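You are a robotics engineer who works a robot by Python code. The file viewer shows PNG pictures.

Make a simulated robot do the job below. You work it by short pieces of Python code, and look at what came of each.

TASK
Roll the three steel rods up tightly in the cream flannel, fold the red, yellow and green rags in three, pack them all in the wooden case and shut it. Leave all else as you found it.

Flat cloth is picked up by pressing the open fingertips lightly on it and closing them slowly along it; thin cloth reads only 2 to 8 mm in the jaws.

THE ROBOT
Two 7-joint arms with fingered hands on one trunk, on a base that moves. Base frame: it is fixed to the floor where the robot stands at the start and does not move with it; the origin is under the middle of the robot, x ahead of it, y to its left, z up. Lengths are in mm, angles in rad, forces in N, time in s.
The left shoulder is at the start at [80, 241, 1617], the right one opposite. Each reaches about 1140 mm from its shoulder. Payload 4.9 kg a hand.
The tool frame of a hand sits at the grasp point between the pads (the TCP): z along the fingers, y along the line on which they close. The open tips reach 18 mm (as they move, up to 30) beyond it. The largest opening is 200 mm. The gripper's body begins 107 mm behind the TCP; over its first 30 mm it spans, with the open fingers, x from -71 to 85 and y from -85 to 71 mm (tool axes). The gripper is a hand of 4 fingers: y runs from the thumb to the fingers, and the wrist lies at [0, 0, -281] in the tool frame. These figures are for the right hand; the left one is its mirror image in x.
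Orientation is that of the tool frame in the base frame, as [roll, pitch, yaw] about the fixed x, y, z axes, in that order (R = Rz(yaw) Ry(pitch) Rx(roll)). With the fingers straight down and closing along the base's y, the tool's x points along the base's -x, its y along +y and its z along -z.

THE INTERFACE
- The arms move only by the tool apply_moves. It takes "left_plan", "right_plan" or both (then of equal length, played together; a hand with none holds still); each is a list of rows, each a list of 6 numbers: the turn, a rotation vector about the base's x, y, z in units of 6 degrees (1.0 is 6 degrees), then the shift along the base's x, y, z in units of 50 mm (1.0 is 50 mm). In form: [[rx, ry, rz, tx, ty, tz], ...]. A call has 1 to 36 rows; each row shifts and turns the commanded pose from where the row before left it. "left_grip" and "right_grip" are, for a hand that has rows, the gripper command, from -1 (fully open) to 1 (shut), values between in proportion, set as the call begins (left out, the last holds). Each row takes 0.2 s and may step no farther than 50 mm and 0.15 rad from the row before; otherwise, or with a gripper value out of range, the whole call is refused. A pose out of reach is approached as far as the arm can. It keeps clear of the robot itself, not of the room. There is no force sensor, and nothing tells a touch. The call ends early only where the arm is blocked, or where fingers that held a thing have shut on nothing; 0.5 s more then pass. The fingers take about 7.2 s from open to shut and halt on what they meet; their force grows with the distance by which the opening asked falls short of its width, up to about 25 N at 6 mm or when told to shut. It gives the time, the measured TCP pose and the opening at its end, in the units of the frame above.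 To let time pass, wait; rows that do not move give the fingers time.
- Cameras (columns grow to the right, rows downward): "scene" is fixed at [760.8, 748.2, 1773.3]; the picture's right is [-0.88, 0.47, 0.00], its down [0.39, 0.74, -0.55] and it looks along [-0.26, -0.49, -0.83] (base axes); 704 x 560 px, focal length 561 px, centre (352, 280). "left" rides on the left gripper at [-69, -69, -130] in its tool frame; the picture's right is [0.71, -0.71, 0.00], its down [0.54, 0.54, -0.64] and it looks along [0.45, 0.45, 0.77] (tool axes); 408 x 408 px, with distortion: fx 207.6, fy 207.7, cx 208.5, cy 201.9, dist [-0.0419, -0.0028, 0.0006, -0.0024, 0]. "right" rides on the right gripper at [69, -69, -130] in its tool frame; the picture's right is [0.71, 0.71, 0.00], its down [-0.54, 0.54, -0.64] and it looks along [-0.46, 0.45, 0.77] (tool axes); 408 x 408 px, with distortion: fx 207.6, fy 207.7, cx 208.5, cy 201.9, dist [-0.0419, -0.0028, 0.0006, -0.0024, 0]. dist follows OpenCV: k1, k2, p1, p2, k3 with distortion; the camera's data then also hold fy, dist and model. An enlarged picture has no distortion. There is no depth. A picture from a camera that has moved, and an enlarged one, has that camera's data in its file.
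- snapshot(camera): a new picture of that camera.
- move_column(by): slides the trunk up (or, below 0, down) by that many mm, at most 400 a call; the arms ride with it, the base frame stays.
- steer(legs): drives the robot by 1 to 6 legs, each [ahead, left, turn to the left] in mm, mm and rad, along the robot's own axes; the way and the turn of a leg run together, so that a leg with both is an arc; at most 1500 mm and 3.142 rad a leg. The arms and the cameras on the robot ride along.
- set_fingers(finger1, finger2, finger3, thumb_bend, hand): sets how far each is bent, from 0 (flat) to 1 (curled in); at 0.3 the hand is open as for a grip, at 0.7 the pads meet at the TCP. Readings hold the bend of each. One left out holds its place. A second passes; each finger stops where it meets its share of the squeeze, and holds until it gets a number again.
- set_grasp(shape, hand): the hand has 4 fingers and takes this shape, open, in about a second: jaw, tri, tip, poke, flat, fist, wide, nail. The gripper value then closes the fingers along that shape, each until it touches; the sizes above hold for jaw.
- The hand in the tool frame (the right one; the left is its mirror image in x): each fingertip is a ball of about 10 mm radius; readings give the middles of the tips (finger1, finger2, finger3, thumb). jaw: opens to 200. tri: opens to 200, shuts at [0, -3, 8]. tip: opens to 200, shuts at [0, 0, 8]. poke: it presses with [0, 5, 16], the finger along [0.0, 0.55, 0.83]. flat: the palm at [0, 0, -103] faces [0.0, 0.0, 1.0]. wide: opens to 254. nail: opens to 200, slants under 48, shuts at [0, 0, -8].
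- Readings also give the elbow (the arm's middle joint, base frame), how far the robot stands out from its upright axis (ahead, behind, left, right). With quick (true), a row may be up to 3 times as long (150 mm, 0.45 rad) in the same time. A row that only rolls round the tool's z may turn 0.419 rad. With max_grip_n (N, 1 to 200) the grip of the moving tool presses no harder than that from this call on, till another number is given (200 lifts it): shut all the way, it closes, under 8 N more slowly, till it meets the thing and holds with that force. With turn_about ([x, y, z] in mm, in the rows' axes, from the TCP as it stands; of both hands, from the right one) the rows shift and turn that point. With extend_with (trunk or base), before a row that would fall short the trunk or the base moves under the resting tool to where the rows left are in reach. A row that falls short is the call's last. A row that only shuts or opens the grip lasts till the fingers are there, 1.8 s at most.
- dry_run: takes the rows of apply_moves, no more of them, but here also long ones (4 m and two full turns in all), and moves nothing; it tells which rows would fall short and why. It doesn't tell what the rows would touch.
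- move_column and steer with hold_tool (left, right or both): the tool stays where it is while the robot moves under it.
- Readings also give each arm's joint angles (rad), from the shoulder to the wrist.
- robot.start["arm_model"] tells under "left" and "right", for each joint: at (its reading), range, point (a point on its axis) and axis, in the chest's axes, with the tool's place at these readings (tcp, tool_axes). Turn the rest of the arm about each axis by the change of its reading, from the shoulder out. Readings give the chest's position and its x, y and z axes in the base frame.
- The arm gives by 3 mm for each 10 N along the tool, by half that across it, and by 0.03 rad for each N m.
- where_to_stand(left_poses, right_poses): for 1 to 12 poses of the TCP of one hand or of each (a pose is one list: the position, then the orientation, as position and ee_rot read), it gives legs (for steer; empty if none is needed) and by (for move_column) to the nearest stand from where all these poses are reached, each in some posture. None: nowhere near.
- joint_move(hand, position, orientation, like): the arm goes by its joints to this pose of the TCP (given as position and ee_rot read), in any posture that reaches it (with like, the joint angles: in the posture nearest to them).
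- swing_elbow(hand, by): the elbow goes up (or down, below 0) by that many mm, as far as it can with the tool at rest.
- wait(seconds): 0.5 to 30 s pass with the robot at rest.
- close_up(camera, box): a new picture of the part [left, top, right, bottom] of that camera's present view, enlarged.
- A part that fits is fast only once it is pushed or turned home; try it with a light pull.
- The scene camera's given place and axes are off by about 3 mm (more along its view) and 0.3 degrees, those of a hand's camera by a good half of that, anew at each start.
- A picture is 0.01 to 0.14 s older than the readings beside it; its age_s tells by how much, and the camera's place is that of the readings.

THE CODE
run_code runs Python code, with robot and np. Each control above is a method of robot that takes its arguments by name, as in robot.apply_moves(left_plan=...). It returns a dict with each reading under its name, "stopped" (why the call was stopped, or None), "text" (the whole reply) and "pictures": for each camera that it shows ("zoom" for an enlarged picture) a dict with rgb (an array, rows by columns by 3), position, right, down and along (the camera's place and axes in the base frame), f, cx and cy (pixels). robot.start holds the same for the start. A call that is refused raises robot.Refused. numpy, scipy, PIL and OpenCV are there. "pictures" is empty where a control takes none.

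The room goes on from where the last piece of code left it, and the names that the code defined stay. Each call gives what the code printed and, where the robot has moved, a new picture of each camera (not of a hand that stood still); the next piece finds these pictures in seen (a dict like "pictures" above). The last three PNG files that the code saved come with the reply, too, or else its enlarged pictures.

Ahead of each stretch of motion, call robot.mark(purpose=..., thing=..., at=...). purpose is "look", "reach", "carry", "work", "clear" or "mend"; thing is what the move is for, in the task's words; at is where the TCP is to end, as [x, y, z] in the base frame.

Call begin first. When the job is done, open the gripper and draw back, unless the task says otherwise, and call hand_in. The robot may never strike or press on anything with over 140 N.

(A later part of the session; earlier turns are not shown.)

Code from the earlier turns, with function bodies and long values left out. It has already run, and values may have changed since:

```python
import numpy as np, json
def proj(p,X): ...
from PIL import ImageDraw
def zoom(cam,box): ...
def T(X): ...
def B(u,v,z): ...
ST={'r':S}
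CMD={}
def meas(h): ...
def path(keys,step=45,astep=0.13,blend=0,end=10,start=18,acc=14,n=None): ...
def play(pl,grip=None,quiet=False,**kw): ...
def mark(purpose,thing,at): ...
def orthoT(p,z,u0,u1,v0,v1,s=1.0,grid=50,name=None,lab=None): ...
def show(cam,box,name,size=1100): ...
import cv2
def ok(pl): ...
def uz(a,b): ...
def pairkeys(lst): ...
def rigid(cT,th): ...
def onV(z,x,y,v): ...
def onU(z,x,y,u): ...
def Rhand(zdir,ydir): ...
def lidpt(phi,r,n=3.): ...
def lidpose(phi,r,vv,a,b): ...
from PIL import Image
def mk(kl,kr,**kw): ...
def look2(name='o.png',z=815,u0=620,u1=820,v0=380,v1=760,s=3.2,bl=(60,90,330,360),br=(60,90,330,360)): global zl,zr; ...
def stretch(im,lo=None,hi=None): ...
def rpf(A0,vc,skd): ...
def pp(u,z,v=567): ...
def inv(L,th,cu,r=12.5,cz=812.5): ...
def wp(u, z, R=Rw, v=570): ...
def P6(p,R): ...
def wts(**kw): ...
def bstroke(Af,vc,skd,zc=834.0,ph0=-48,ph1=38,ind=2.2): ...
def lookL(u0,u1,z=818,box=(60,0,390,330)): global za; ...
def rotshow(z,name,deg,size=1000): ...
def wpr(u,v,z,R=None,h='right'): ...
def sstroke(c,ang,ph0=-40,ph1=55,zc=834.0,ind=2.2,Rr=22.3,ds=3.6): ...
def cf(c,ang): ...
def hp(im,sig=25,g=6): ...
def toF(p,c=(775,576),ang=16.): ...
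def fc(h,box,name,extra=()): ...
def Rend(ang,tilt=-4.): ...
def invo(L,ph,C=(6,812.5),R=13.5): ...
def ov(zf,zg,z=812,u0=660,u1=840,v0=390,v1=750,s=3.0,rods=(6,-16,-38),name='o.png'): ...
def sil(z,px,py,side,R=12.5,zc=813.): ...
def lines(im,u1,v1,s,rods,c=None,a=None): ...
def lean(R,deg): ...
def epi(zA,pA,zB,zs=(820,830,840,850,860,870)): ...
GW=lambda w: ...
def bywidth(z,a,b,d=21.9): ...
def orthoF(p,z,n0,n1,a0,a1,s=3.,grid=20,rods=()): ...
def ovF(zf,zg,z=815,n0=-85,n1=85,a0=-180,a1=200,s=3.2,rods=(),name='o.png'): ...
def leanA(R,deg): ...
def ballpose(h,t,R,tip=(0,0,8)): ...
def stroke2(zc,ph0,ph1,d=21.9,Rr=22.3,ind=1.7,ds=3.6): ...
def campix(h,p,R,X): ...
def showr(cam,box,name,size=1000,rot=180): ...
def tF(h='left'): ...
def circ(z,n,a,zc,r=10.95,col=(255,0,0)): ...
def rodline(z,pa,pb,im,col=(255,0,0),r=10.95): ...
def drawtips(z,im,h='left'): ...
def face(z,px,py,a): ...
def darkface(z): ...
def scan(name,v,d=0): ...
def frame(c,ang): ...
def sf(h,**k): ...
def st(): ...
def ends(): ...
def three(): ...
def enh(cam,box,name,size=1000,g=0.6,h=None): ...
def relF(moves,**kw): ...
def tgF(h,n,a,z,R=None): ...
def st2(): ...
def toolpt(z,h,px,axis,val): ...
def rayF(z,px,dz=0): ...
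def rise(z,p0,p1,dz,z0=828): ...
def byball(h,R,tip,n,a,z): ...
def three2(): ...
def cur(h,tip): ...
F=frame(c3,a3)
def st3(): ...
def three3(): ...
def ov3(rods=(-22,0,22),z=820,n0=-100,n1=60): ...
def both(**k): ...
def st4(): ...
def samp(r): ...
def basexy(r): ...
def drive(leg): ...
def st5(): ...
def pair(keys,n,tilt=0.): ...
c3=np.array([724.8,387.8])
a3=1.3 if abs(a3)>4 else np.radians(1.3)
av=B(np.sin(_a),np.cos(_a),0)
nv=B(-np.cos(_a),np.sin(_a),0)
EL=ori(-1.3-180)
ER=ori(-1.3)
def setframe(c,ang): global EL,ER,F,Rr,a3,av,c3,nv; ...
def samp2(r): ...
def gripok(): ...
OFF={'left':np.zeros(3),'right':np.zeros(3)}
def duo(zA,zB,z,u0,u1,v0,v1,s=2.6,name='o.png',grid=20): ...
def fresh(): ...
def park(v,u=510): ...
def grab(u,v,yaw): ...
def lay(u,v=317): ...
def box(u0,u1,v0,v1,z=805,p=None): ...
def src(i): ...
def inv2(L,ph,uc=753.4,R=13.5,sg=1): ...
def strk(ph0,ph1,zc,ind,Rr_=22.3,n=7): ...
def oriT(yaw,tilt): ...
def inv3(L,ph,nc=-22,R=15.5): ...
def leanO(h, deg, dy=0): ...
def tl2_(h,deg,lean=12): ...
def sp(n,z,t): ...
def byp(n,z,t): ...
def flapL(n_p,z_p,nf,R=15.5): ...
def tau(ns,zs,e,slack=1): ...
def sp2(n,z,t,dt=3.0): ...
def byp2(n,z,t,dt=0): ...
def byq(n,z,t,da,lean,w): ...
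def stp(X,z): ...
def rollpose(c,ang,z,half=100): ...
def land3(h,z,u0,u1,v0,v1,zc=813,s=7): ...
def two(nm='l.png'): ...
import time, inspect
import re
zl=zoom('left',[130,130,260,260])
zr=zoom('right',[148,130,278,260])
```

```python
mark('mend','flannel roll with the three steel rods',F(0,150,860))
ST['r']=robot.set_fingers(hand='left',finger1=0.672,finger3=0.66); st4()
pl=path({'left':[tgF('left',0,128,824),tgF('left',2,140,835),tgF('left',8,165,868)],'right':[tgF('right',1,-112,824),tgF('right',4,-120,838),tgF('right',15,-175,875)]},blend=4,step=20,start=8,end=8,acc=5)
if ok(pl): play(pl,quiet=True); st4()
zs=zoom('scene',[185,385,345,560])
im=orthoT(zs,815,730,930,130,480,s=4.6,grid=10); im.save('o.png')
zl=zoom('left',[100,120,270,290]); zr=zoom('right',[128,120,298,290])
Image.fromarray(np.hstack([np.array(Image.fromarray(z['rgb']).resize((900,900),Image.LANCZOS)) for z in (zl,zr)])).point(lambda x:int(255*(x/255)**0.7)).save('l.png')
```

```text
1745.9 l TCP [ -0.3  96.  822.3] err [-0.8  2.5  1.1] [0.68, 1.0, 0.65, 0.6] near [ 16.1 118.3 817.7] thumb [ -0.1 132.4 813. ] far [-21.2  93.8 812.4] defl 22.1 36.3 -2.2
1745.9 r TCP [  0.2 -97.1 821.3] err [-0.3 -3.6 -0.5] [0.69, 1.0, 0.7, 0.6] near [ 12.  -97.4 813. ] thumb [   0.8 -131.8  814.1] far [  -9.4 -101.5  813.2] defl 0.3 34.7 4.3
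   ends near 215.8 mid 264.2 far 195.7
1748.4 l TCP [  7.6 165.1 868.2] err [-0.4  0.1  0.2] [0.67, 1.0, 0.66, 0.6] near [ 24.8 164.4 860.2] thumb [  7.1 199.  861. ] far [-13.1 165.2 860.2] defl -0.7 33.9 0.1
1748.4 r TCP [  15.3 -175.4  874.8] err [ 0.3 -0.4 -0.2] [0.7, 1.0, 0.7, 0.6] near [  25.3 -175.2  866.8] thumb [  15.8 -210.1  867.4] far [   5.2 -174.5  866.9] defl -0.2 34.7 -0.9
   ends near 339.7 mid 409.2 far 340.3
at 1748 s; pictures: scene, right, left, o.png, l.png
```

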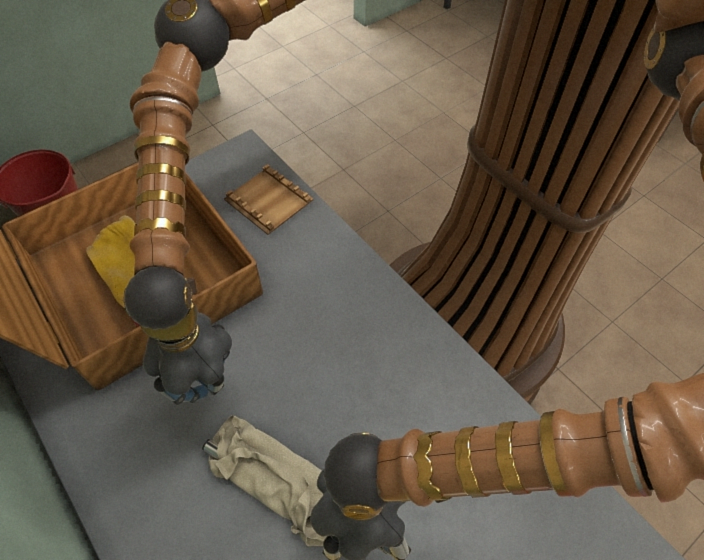

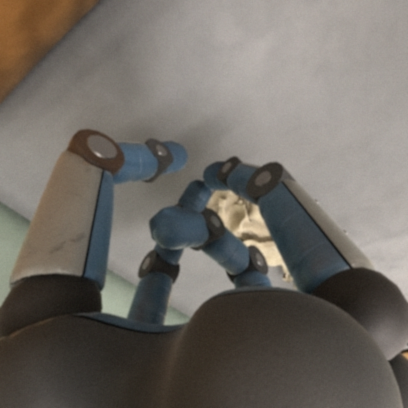

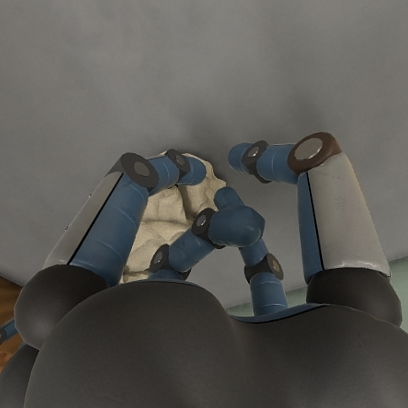

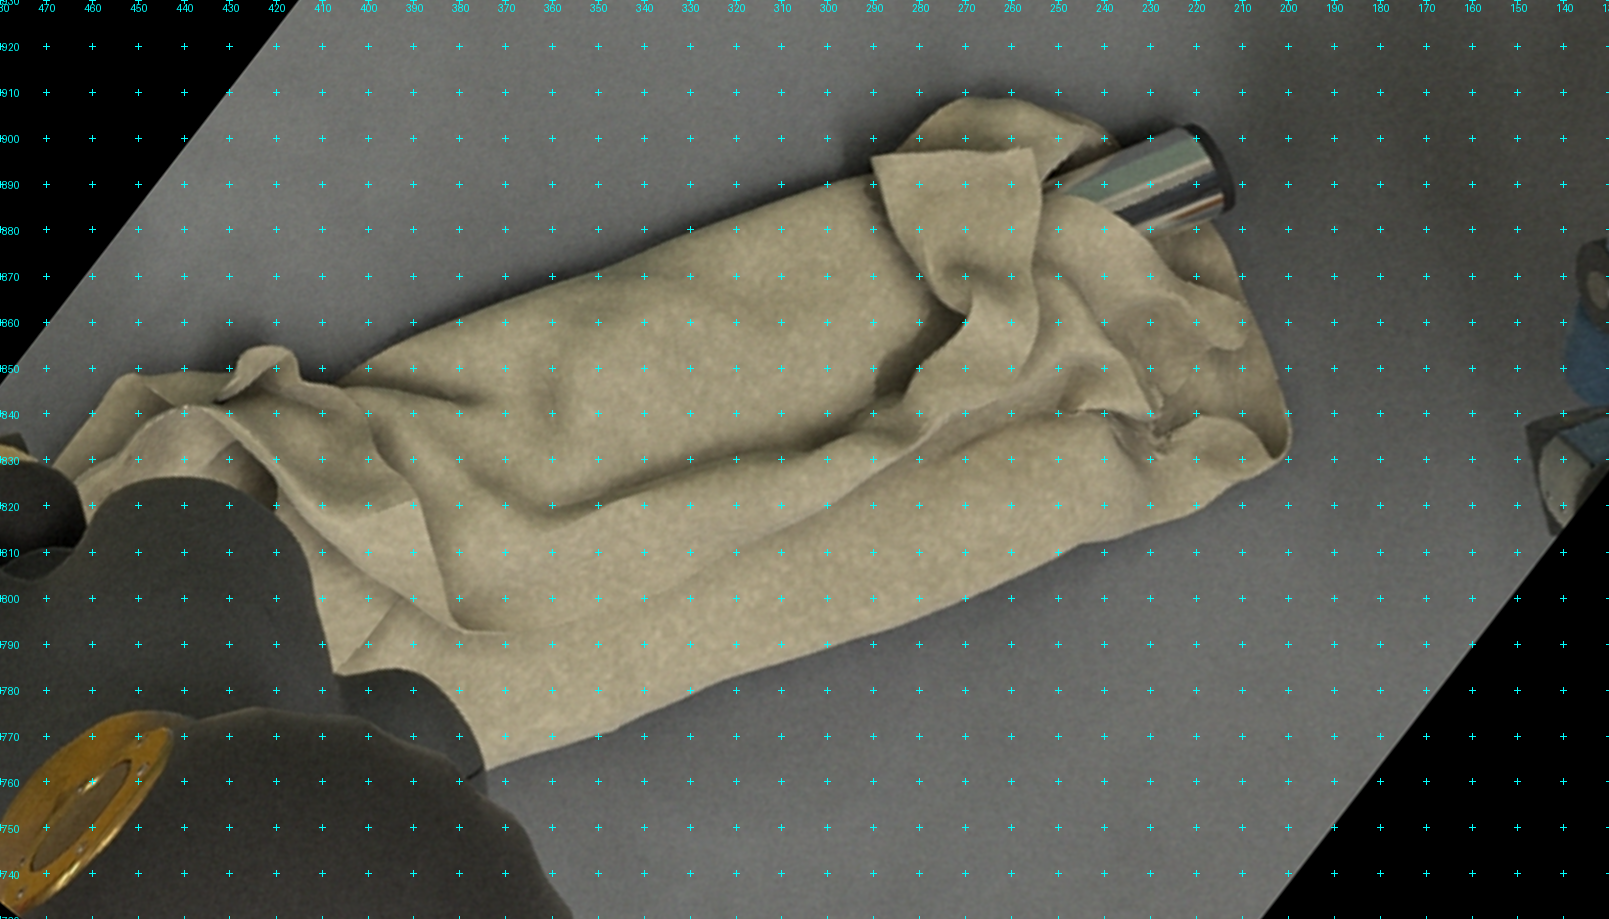

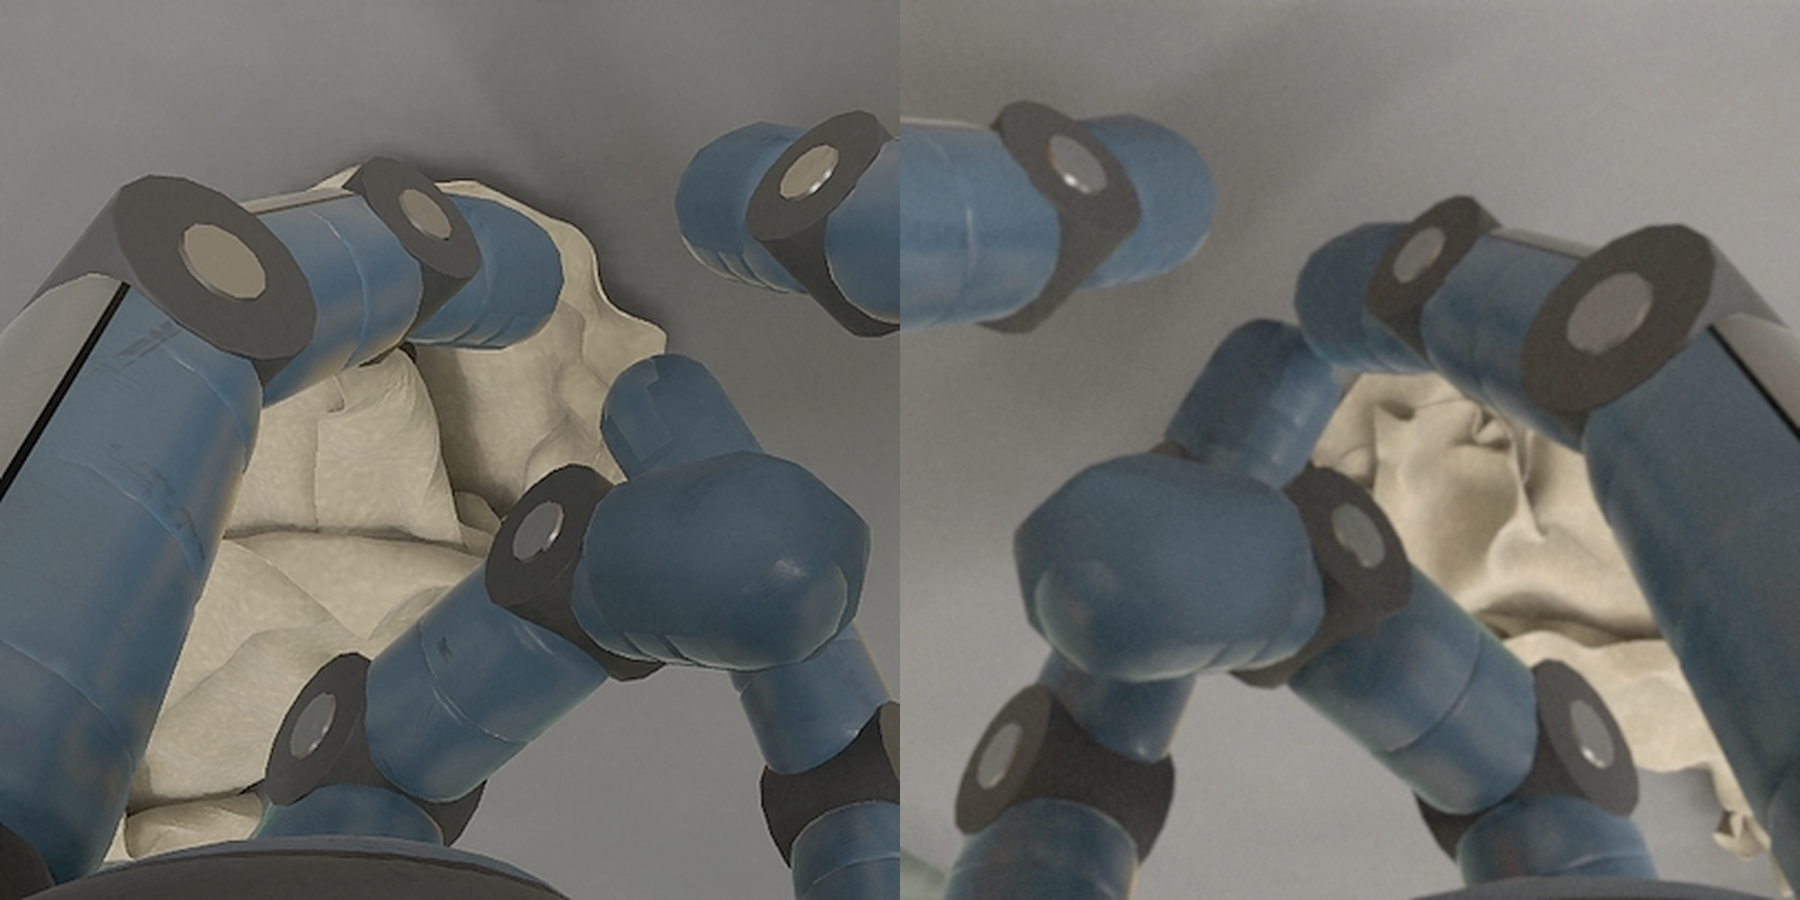

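```python
print(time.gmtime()[3:5])
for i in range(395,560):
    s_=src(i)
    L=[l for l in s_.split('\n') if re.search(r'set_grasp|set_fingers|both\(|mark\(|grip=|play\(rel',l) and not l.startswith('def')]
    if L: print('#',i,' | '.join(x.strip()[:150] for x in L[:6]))
```

```text
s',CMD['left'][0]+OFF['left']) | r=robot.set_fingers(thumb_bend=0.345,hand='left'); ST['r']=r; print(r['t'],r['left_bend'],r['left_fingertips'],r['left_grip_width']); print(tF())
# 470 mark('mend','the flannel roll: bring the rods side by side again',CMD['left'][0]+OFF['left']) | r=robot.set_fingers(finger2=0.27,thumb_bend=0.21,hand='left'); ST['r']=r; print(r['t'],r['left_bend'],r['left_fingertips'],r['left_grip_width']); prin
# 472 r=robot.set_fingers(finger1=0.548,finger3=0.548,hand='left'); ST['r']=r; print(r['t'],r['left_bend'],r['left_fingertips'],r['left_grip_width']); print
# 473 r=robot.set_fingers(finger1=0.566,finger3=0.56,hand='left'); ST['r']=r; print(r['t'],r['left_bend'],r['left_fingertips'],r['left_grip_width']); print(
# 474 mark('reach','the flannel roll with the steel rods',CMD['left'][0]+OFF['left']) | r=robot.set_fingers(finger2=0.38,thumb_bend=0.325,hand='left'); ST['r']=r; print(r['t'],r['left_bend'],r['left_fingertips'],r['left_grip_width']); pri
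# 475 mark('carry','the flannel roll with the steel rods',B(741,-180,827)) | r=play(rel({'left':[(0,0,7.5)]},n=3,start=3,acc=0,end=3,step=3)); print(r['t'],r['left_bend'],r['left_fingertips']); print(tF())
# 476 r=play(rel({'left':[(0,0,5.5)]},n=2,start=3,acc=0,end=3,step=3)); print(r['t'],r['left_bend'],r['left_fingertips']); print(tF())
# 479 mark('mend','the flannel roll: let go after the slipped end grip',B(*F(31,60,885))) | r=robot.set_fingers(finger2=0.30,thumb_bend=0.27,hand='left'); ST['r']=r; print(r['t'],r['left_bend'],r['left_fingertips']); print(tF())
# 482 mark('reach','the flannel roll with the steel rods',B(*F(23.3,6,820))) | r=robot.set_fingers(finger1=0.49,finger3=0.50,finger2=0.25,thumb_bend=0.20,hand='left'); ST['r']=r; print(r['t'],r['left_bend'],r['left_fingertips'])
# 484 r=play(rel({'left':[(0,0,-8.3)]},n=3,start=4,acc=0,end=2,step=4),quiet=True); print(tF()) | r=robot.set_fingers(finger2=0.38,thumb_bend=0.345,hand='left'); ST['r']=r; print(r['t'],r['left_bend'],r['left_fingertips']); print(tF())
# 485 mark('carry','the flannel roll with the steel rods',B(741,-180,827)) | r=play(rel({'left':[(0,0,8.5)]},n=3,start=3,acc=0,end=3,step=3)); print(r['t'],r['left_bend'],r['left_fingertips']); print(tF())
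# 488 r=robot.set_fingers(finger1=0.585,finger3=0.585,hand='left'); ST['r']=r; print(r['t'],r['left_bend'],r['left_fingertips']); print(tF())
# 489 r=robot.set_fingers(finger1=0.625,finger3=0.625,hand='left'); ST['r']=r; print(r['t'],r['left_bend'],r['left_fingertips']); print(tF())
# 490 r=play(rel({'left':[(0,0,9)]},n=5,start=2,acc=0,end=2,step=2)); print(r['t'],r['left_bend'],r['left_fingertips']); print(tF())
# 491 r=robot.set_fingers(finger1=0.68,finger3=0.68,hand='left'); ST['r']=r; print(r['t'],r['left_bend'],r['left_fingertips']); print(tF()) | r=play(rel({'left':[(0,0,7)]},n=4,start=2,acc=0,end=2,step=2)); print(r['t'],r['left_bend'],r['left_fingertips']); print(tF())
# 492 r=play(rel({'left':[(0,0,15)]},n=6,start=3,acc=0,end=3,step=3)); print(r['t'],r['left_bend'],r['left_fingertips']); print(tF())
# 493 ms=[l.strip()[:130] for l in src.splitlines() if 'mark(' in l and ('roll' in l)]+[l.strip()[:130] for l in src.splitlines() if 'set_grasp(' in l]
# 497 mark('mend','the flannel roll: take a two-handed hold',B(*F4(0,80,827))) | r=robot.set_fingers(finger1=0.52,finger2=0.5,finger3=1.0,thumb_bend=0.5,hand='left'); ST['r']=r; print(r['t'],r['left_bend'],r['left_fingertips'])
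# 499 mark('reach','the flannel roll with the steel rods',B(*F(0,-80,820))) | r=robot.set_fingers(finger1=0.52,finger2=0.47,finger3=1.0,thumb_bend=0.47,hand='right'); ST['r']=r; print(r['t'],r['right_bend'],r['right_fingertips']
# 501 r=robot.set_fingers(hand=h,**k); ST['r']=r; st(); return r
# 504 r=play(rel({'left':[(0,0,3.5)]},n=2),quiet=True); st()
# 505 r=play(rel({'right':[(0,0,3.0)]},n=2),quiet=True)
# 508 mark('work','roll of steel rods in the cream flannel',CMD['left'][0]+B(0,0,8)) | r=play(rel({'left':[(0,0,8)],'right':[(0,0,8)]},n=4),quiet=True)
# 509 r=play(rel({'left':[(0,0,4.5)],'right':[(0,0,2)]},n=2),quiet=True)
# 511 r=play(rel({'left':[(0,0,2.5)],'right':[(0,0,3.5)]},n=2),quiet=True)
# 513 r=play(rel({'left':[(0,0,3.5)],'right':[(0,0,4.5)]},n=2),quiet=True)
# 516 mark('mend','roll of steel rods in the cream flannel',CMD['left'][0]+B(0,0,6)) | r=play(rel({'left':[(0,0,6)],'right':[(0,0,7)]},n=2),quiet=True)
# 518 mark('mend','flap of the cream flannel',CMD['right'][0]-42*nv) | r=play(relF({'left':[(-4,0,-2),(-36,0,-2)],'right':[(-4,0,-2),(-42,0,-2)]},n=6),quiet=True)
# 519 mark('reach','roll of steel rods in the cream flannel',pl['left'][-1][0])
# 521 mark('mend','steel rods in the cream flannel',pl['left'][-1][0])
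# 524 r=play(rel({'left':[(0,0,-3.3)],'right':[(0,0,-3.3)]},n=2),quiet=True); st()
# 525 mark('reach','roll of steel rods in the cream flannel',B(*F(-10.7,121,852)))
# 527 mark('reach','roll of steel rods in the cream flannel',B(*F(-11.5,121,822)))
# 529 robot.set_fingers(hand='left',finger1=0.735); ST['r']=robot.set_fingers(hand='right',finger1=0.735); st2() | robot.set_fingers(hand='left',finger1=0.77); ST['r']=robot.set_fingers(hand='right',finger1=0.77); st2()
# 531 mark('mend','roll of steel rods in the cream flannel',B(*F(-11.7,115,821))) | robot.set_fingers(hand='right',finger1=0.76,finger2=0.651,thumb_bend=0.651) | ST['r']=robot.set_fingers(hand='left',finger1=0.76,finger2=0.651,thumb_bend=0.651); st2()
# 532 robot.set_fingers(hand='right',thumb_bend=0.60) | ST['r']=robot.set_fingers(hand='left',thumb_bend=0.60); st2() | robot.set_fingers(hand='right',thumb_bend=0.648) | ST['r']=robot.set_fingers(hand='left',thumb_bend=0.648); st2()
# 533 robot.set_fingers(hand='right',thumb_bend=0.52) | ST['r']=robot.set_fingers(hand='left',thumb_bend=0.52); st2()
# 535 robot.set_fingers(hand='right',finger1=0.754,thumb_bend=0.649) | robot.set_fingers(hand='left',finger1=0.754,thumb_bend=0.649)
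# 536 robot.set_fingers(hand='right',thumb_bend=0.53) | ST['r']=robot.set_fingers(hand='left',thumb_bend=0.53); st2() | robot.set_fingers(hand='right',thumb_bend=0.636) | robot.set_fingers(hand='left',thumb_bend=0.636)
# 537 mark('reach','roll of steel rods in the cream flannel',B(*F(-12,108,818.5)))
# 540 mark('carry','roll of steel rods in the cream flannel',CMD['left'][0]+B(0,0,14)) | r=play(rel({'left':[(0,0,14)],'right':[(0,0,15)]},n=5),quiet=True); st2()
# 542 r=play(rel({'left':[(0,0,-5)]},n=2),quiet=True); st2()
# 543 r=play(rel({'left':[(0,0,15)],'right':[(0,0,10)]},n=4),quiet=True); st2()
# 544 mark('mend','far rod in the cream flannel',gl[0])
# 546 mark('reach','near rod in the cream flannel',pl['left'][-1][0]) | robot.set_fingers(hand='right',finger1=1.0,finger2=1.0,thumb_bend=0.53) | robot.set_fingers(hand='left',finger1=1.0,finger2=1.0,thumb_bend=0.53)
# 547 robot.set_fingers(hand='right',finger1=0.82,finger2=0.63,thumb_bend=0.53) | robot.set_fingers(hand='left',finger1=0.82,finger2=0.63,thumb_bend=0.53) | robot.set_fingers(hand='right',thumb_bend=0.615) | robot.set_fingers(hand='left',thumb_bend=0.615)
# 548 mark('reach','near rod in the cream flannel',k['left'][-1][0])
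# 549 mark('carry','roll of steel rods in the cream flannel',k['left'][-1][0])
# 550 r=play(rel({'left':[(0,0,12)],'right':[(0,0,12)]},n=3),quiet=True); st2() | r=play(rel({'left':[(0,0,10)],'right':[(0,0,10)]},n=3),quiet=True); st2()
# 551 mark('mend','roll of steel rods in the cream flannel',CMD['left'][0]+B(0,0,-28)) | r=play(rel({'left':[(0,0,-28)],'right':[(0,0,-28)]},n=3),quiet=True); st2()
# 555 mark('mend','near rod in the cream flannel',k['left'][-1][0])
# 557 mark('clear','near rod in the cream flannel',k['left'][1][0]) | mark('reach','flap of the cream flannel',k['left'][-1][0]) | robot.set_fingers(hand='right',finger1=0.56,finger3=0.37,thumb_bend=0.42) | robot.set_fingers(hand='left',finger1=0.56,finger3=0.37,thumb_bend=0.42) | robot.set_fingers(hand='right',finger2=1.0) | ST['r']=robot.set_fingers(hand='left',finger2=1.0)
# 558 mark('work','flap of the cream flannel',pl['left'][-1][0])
at 1748 s; pictures: none, as the robot has not moved
```

```python
s=robot.snapshot(camera='scene')['pictures']['scene']
orthoT(s,801,300,1250,-550,900,s=1.05,grid=100).save('o.png')
```

```text
at 1748 s; pictures: o.png
```

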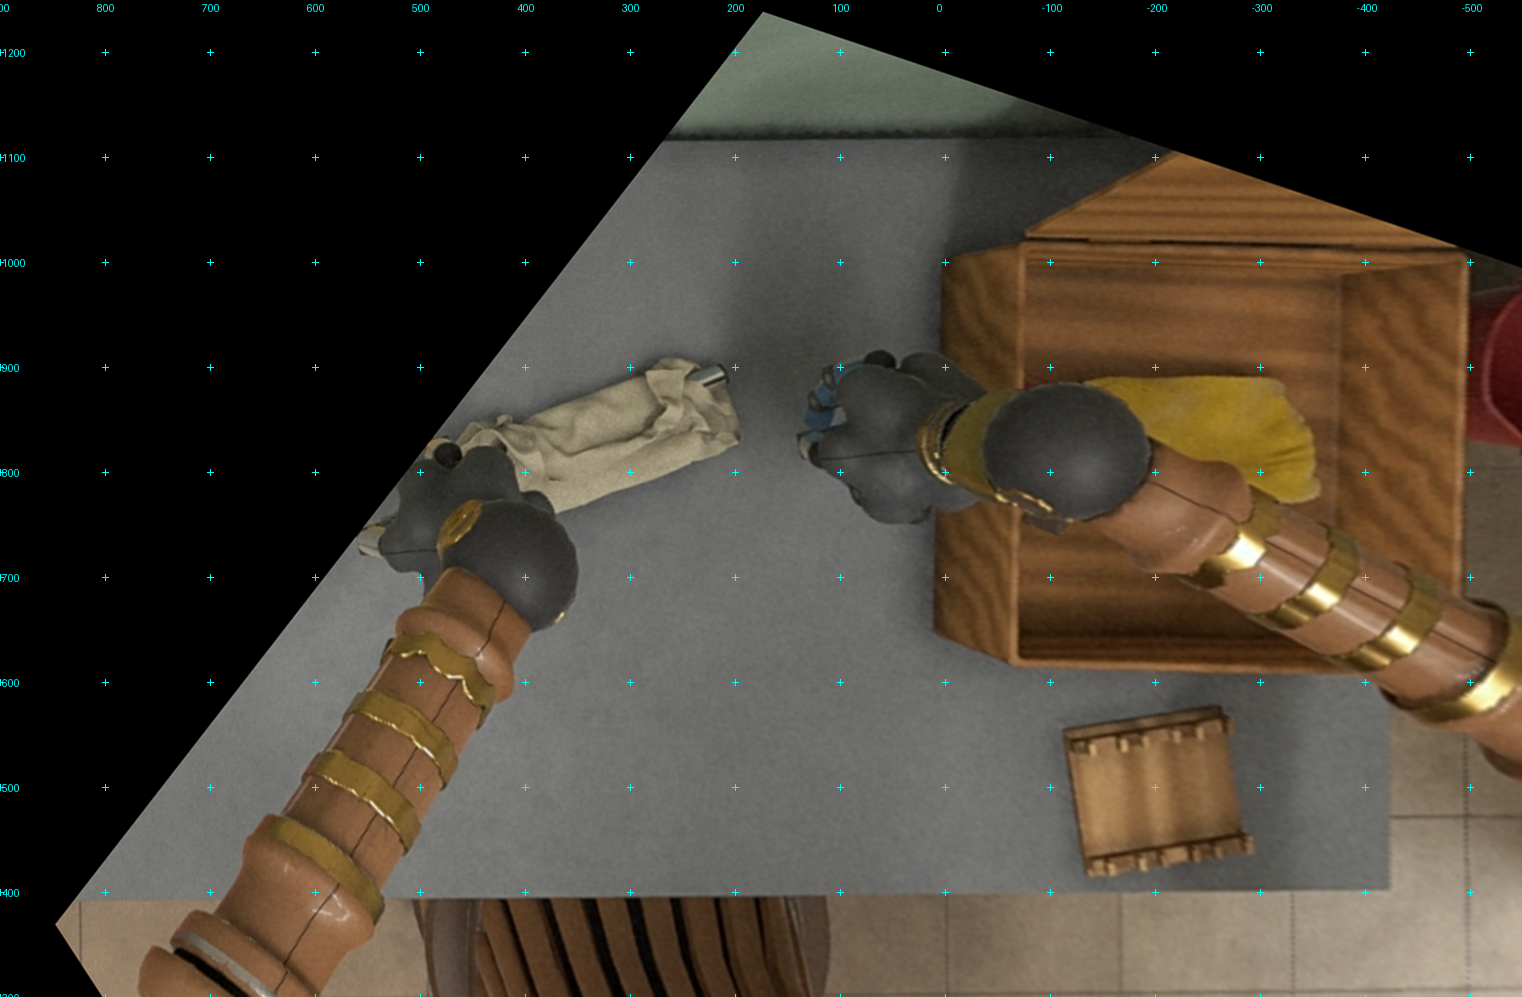

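```python
setframe((825,320),-20.3)
ST['r']=robot.set_fingers(hand='left',finger1=0.48,finger3=0.47,thumb_bend=0.56)
ST['r']=robot.set_fingers(hand='right',finger1=0.42,finger3=0.52,thumb_bend=0.575)
pl=path({'left':[tgF('left',12,178,866,EL)],'right':[tgF('right',-26,-105,872,ER)]},step=25)
mark('mend','steel rod: push it back into the roll',F(-26,-57,823))
if ok(pl): play(pl,quiet=True); ST['r']=robot.wait(seconds=0.5); fresh(); st4()
def landF(h,z,n0,n1,a0,a1,zc=814,s=6,marks=()):
    H=int((n1-n0)*s);W=int((a1-a0)*s)
    aa,nn=np.meshgrid(a1-(np.arange(W)+.5)/s,n0+(np.arange(H)+.5)/s)
    X=B(*F(0,0,zc))+nn.ravel()[:,None]*nv+aa.ravel()[:,None]*av
    uv=proj(z,X)-0.5
    im=Image.fromarray(cv2.remap(np.ascontiguousarray(z['rgb']),uv[:,0].reshape(H,W).astype(np.float32),uv[:,1].reshape(H,W).astype(np.float32),cv2.INTER_CUBIC)).point(lambda x:int(255*(x/255)**0.75)); dr=ImageDraw.Draw(im)
    for n in range(int(np.ceil(n0/10)*10),int(n1)+1,10):
        y=(n-n0)*s; dr.text((2,y-5),str(n),fill=(0,255,255))
        for a in range(int(np.ceil(a0/10)*10),int(a1)+1,10):
            x=(a1-a)*s; dr.line([(x-2,y),(x+2,y)],fill=(0,255,255)); dr.line([(x,y-2),(x,y+2)],fill=(0,255,255))
    for a in range(int(np.ceil(a0/10)*10),int(a1)+1,10): dr.text(((a1-a)*s-8,2),str(a),fill=(0,255,255))
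    for hh in ([h] if h else []):
        for q in tF(hh):
            x=(a1-q[1])*s;y=(q[0]-n0)*s; dr.ellipse([x-10*s,y-10*s,x+10*s,y+10*s],outline=(255,0,0))
    c=T(z['position']); print('cam n,a,z',np.round(toF(c,c3,a3),0),round(c[2]))
    return np.array(im)
zl=zoom('left',[80,90,290,300]); zr=zoom('right',[108,90,338,320])
Image.fromarray(np.hstack([landF('left',zl,-70,70,40,170),landF('right',zr,-70,70,-170,-40)])).save('o.png')
Image.fromarray(np.hstack([np.array(Image.fromarray(z['rgb']).resize((900,900),Image.LANCZOS)) for z in (zl,zr)])).point(lambda x:int(255*(x/255)**0.7)).save('l.png')
```

```text
1752.9 l TCP [ 11.6 178.6 865.4] err [0. 0. 0.] [0.48, 1.0, 0.47, 0.56] near [ 75.8 179.  857.4] thumb [ 11.4 223.4 857.4] far [-55.2 178.5 857. ] defl 0.4 44.7 -0.3
1752.9 r TCP [ -25.7 -105.2  871.4] err [0. 0. 0.] [0.47, 1.0, 0.52, 0.57] near [  42.5 -105.1  861.5] thumb [ -26.3 -148.1  863.6] far [ -80.4 -105.2  863.8] defl -0.0 42.9 -0.0
   ends near 286.1 mid 373.5 far 284.9
cam n,a,z [ 80. 247.] 996
cam n,a,z [  45. -175.] 1002
at 1753 s; pictures: scene, right, left, o.png, l.png
```

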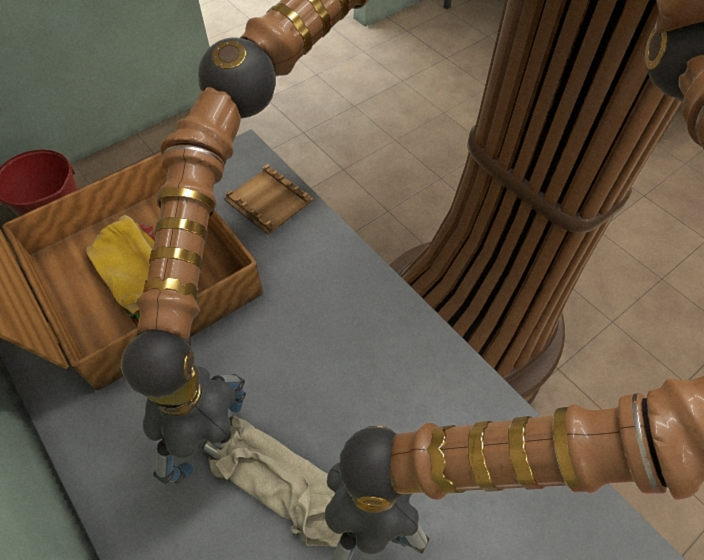

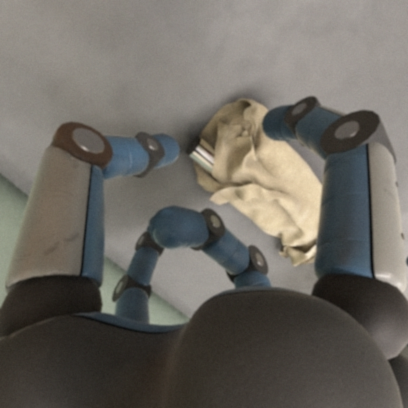

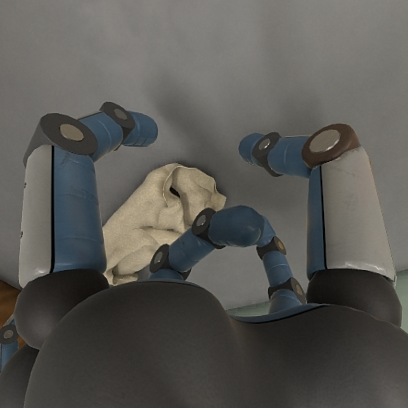

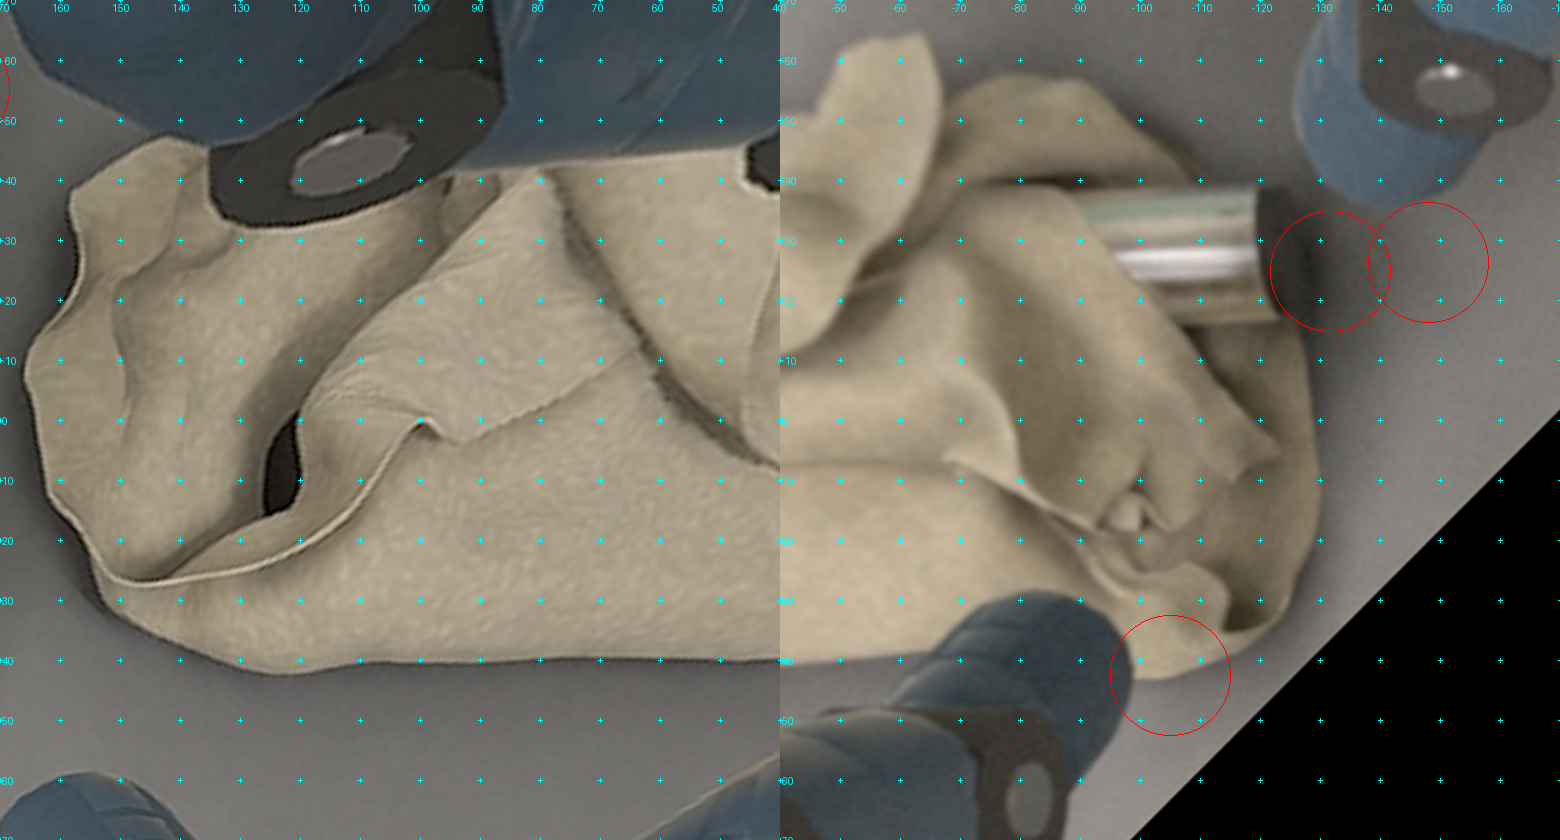

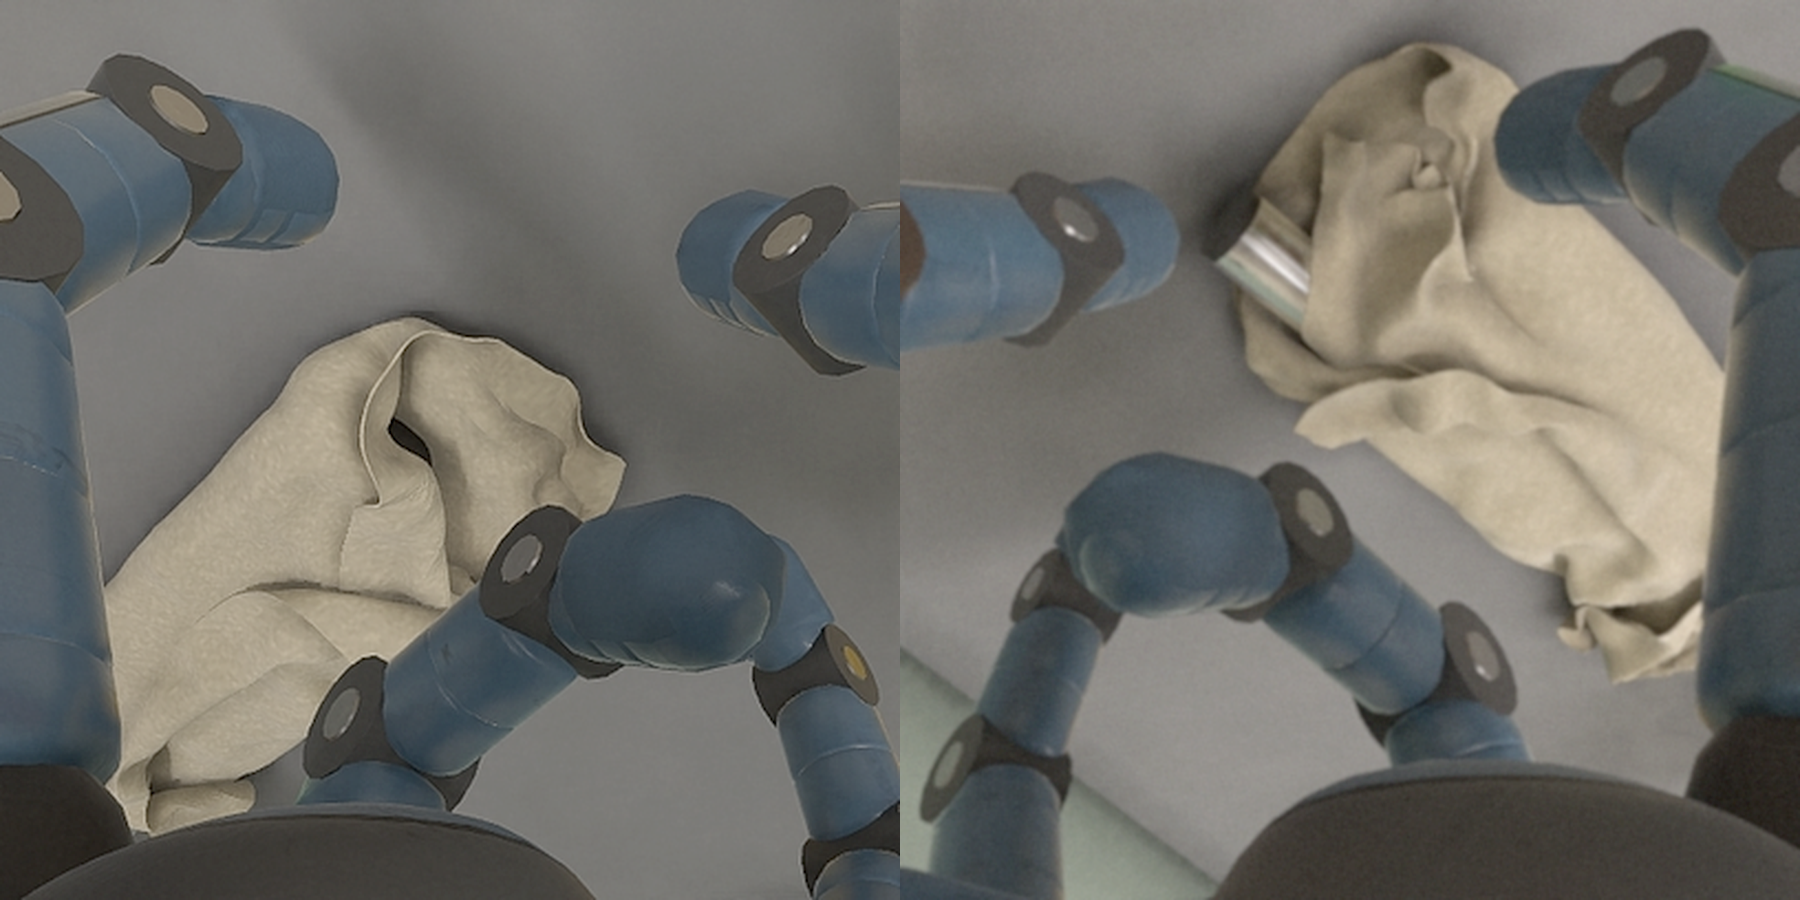

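```python
ST['r']=robot.set_fingers(hand='right',finger1=0.40); print(ST['r']['right_fingertips'])
ST['r']=robot.wait(seconds=0.6); print(ST['r']['right_fingertips'])
pl=path({'right':[tgF('right',-27.5,-99,838),tgF('right',-27.5,-96,823.8),tgF('right',-27.5,-88,823.5),tgF('right',-26.5,-48,823.5)]},step=9,start=8,end=4,acc=4,blend=2)
if ST['r']['right_fingertips'][0][0]>79 and ok(pl): play(pl,quiet=True,max_grip_n=14); st4()
zl=zoom('left',[80,90,290,300]); zr=zoom('right',[108,90,338,320])
Image.fromarray(np.hstack([landF('left',zl,-70,70,40,170),landF('right',zr,-70,70,-150,-20)])).save('o.png')
```

```text
[[84.0, -0.1, 8.1], [0.8, -26.5, -56.4], [-54.7, 0.0, 7.7], [-0.6, -42.9, 7.7]]
[[84.0, -0.1, 8.1], [0.8, -26.5, -56.4], [-54.7, 0.0, 7.7], [-0.6, -42.9, 7.7]]
1757.9 l TCP [ 11.7 178.1 865.7] err [ 0.1 -0.5  0.3] [0.48, 1.0, 0.47, 0.56] near [ 75.9 178.4 857.7] thumb [ 11.5 222.8 857.8] far [-55.1 177.9 857.3] defl 0.4 44.7 -0.3
1757.9 r TCP [-26.3 -49.1 824.5] err [ 0.2 -1.1  1. ] [0.4, 1.0, 0.52, 0.57] near [ 57.7 -49.1 816.2] thumb [-25.8 -91.1 816.1] far [-81.  -49.1 816.9] defl 0.1 42.1 -0.0
   ends near 232.0 mid 318.8 far 232.0
cam n,a,z [ 80. 246.] 996
cam n,a,z [  44. -119.] 955
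at 1758 s; pictures: scene, right, o.png
```

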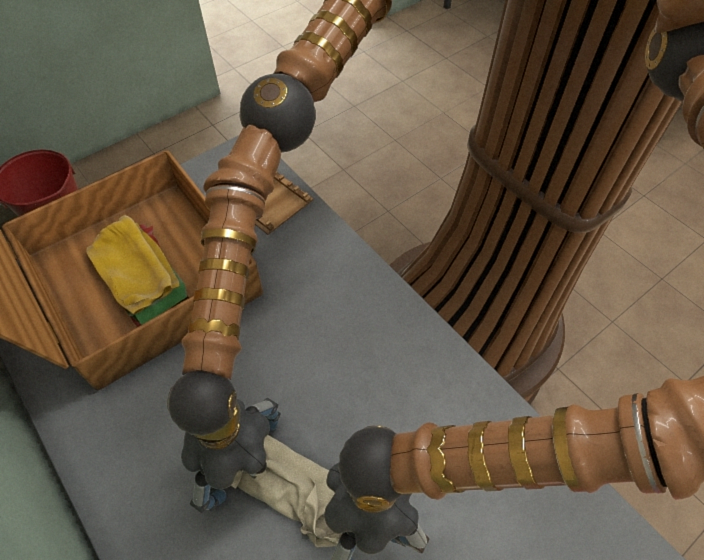

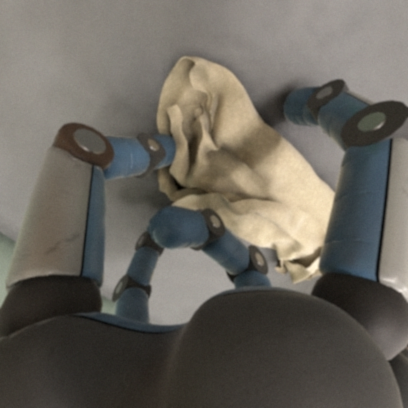

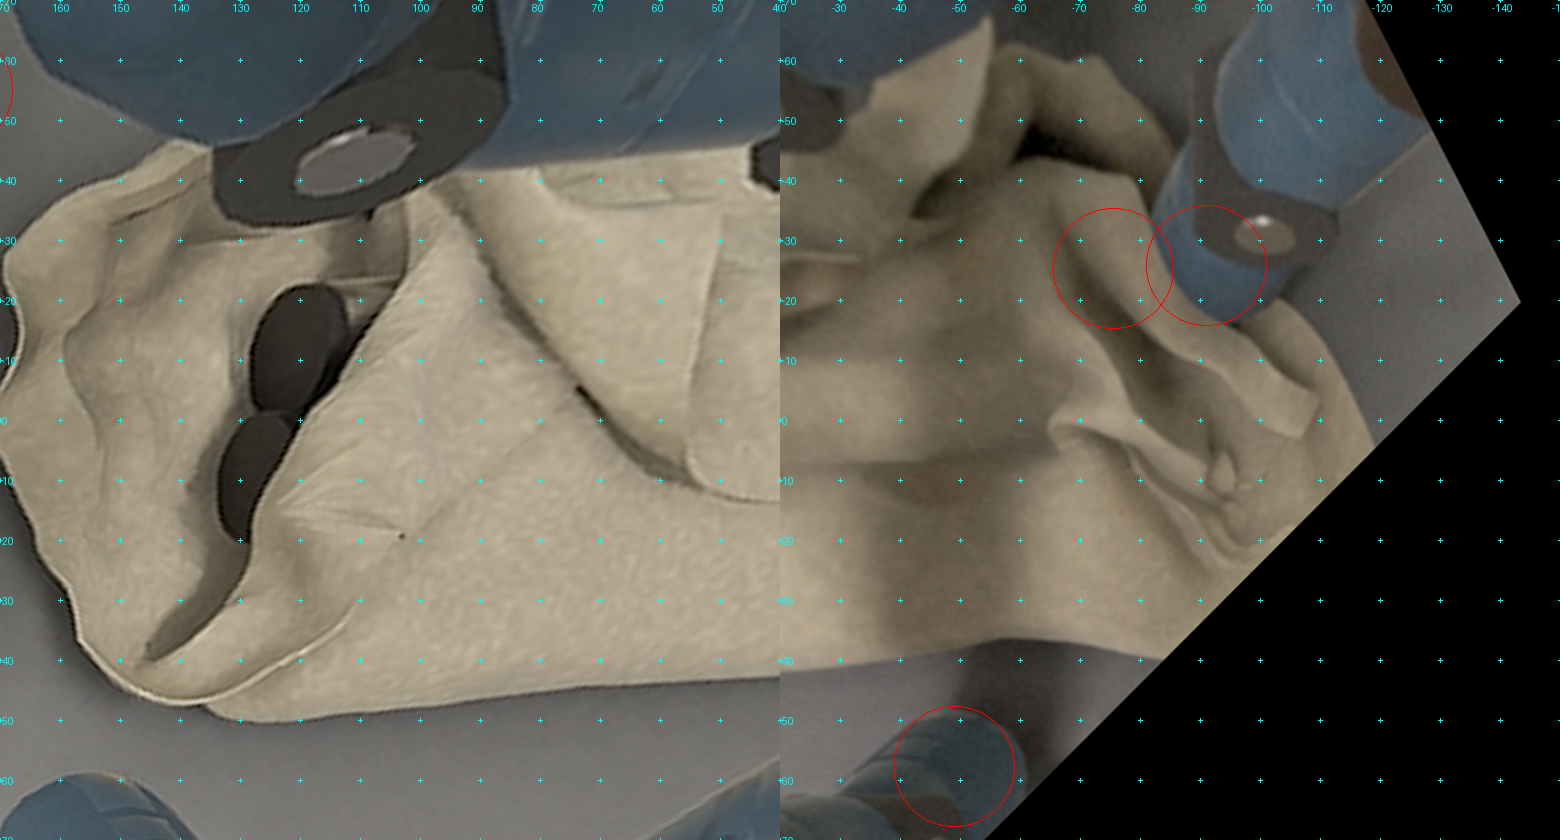

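```python
ST['r']=robot.set_fingers(hand='left',finger1=0.616,finger3=0.616)
ST['r']=robot.set_fingers(hand='right',thumb_bend=0.42,finger1=0.49); ST['r']=robot.wait(seconds=1.0)
print(ST['r']['left_fingertips'],ST['r']['right_fingertips'])
mark('reach','flannel roll with the three steel rods',F(11,148,819))
pl=path({'left':[tgF('left',11,156,848,EL),tgF('left',11,148,834,EL)],'right':[tgF('right',-14,-46,824),tgF('right',-2,-45,823)]},step=14,start=8,end=5,acc=5,blend=3)
if ok(pl): play(pl,quiet=True,max_grip_n=200); OFF['left']=meas('left')[0]-CMD['left'][0]; st4()
zl=zoom('left',[90,90,290,290]); zr=zoom('right',[108,90,338,320])
Image.fromarray(np.hstack([landF('left',zl,-60,70,70,200,zc=803),landF('right',zr,-65,65,-140,-10)])).save('o.png')
```

```text
[[-32.4, 0.1, 8.3], [0.7, -25.5, -57.1], [32.1, 0.6, 8.4], [0.1, -43.8, 8.0]] [[63.4, -0.5, 8.2], [0.8, -26.5, -56.4], [-54.7, 0.0, 7.7], [-0.6, -79.8, 7.7]]
1763.5 l TCP [ 11.2 147.9 834.4] err [0. 0. 0.] [0.61, 1.0, 0.61, 0.56] near [ 43.6 147.8 826.1] thumb [ 11.2 191.7 826.6] far [-20.9 147.4 826. ] defl -0.1 43.8 -0.6
1763.5 r TCP [ -2.2 -45.3 823.9] err [-0.2 -0.3  0.9] [0.49, 1.0, 0.52, 0.42] near [ 61.2 -45.7 815.6] thumb [  -2.7 -125.1  816.1] far [-56.9 -45.4 816.3] defl 0.5 79.8 -0.0
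   ends near 194.6 mid 317.3 far 196.4
cam n,a,z [ 80. 216.] 965
cam n,a,z [  68. -115.] 955
at 1764 s; pictures: scene, right, left, o.png
```

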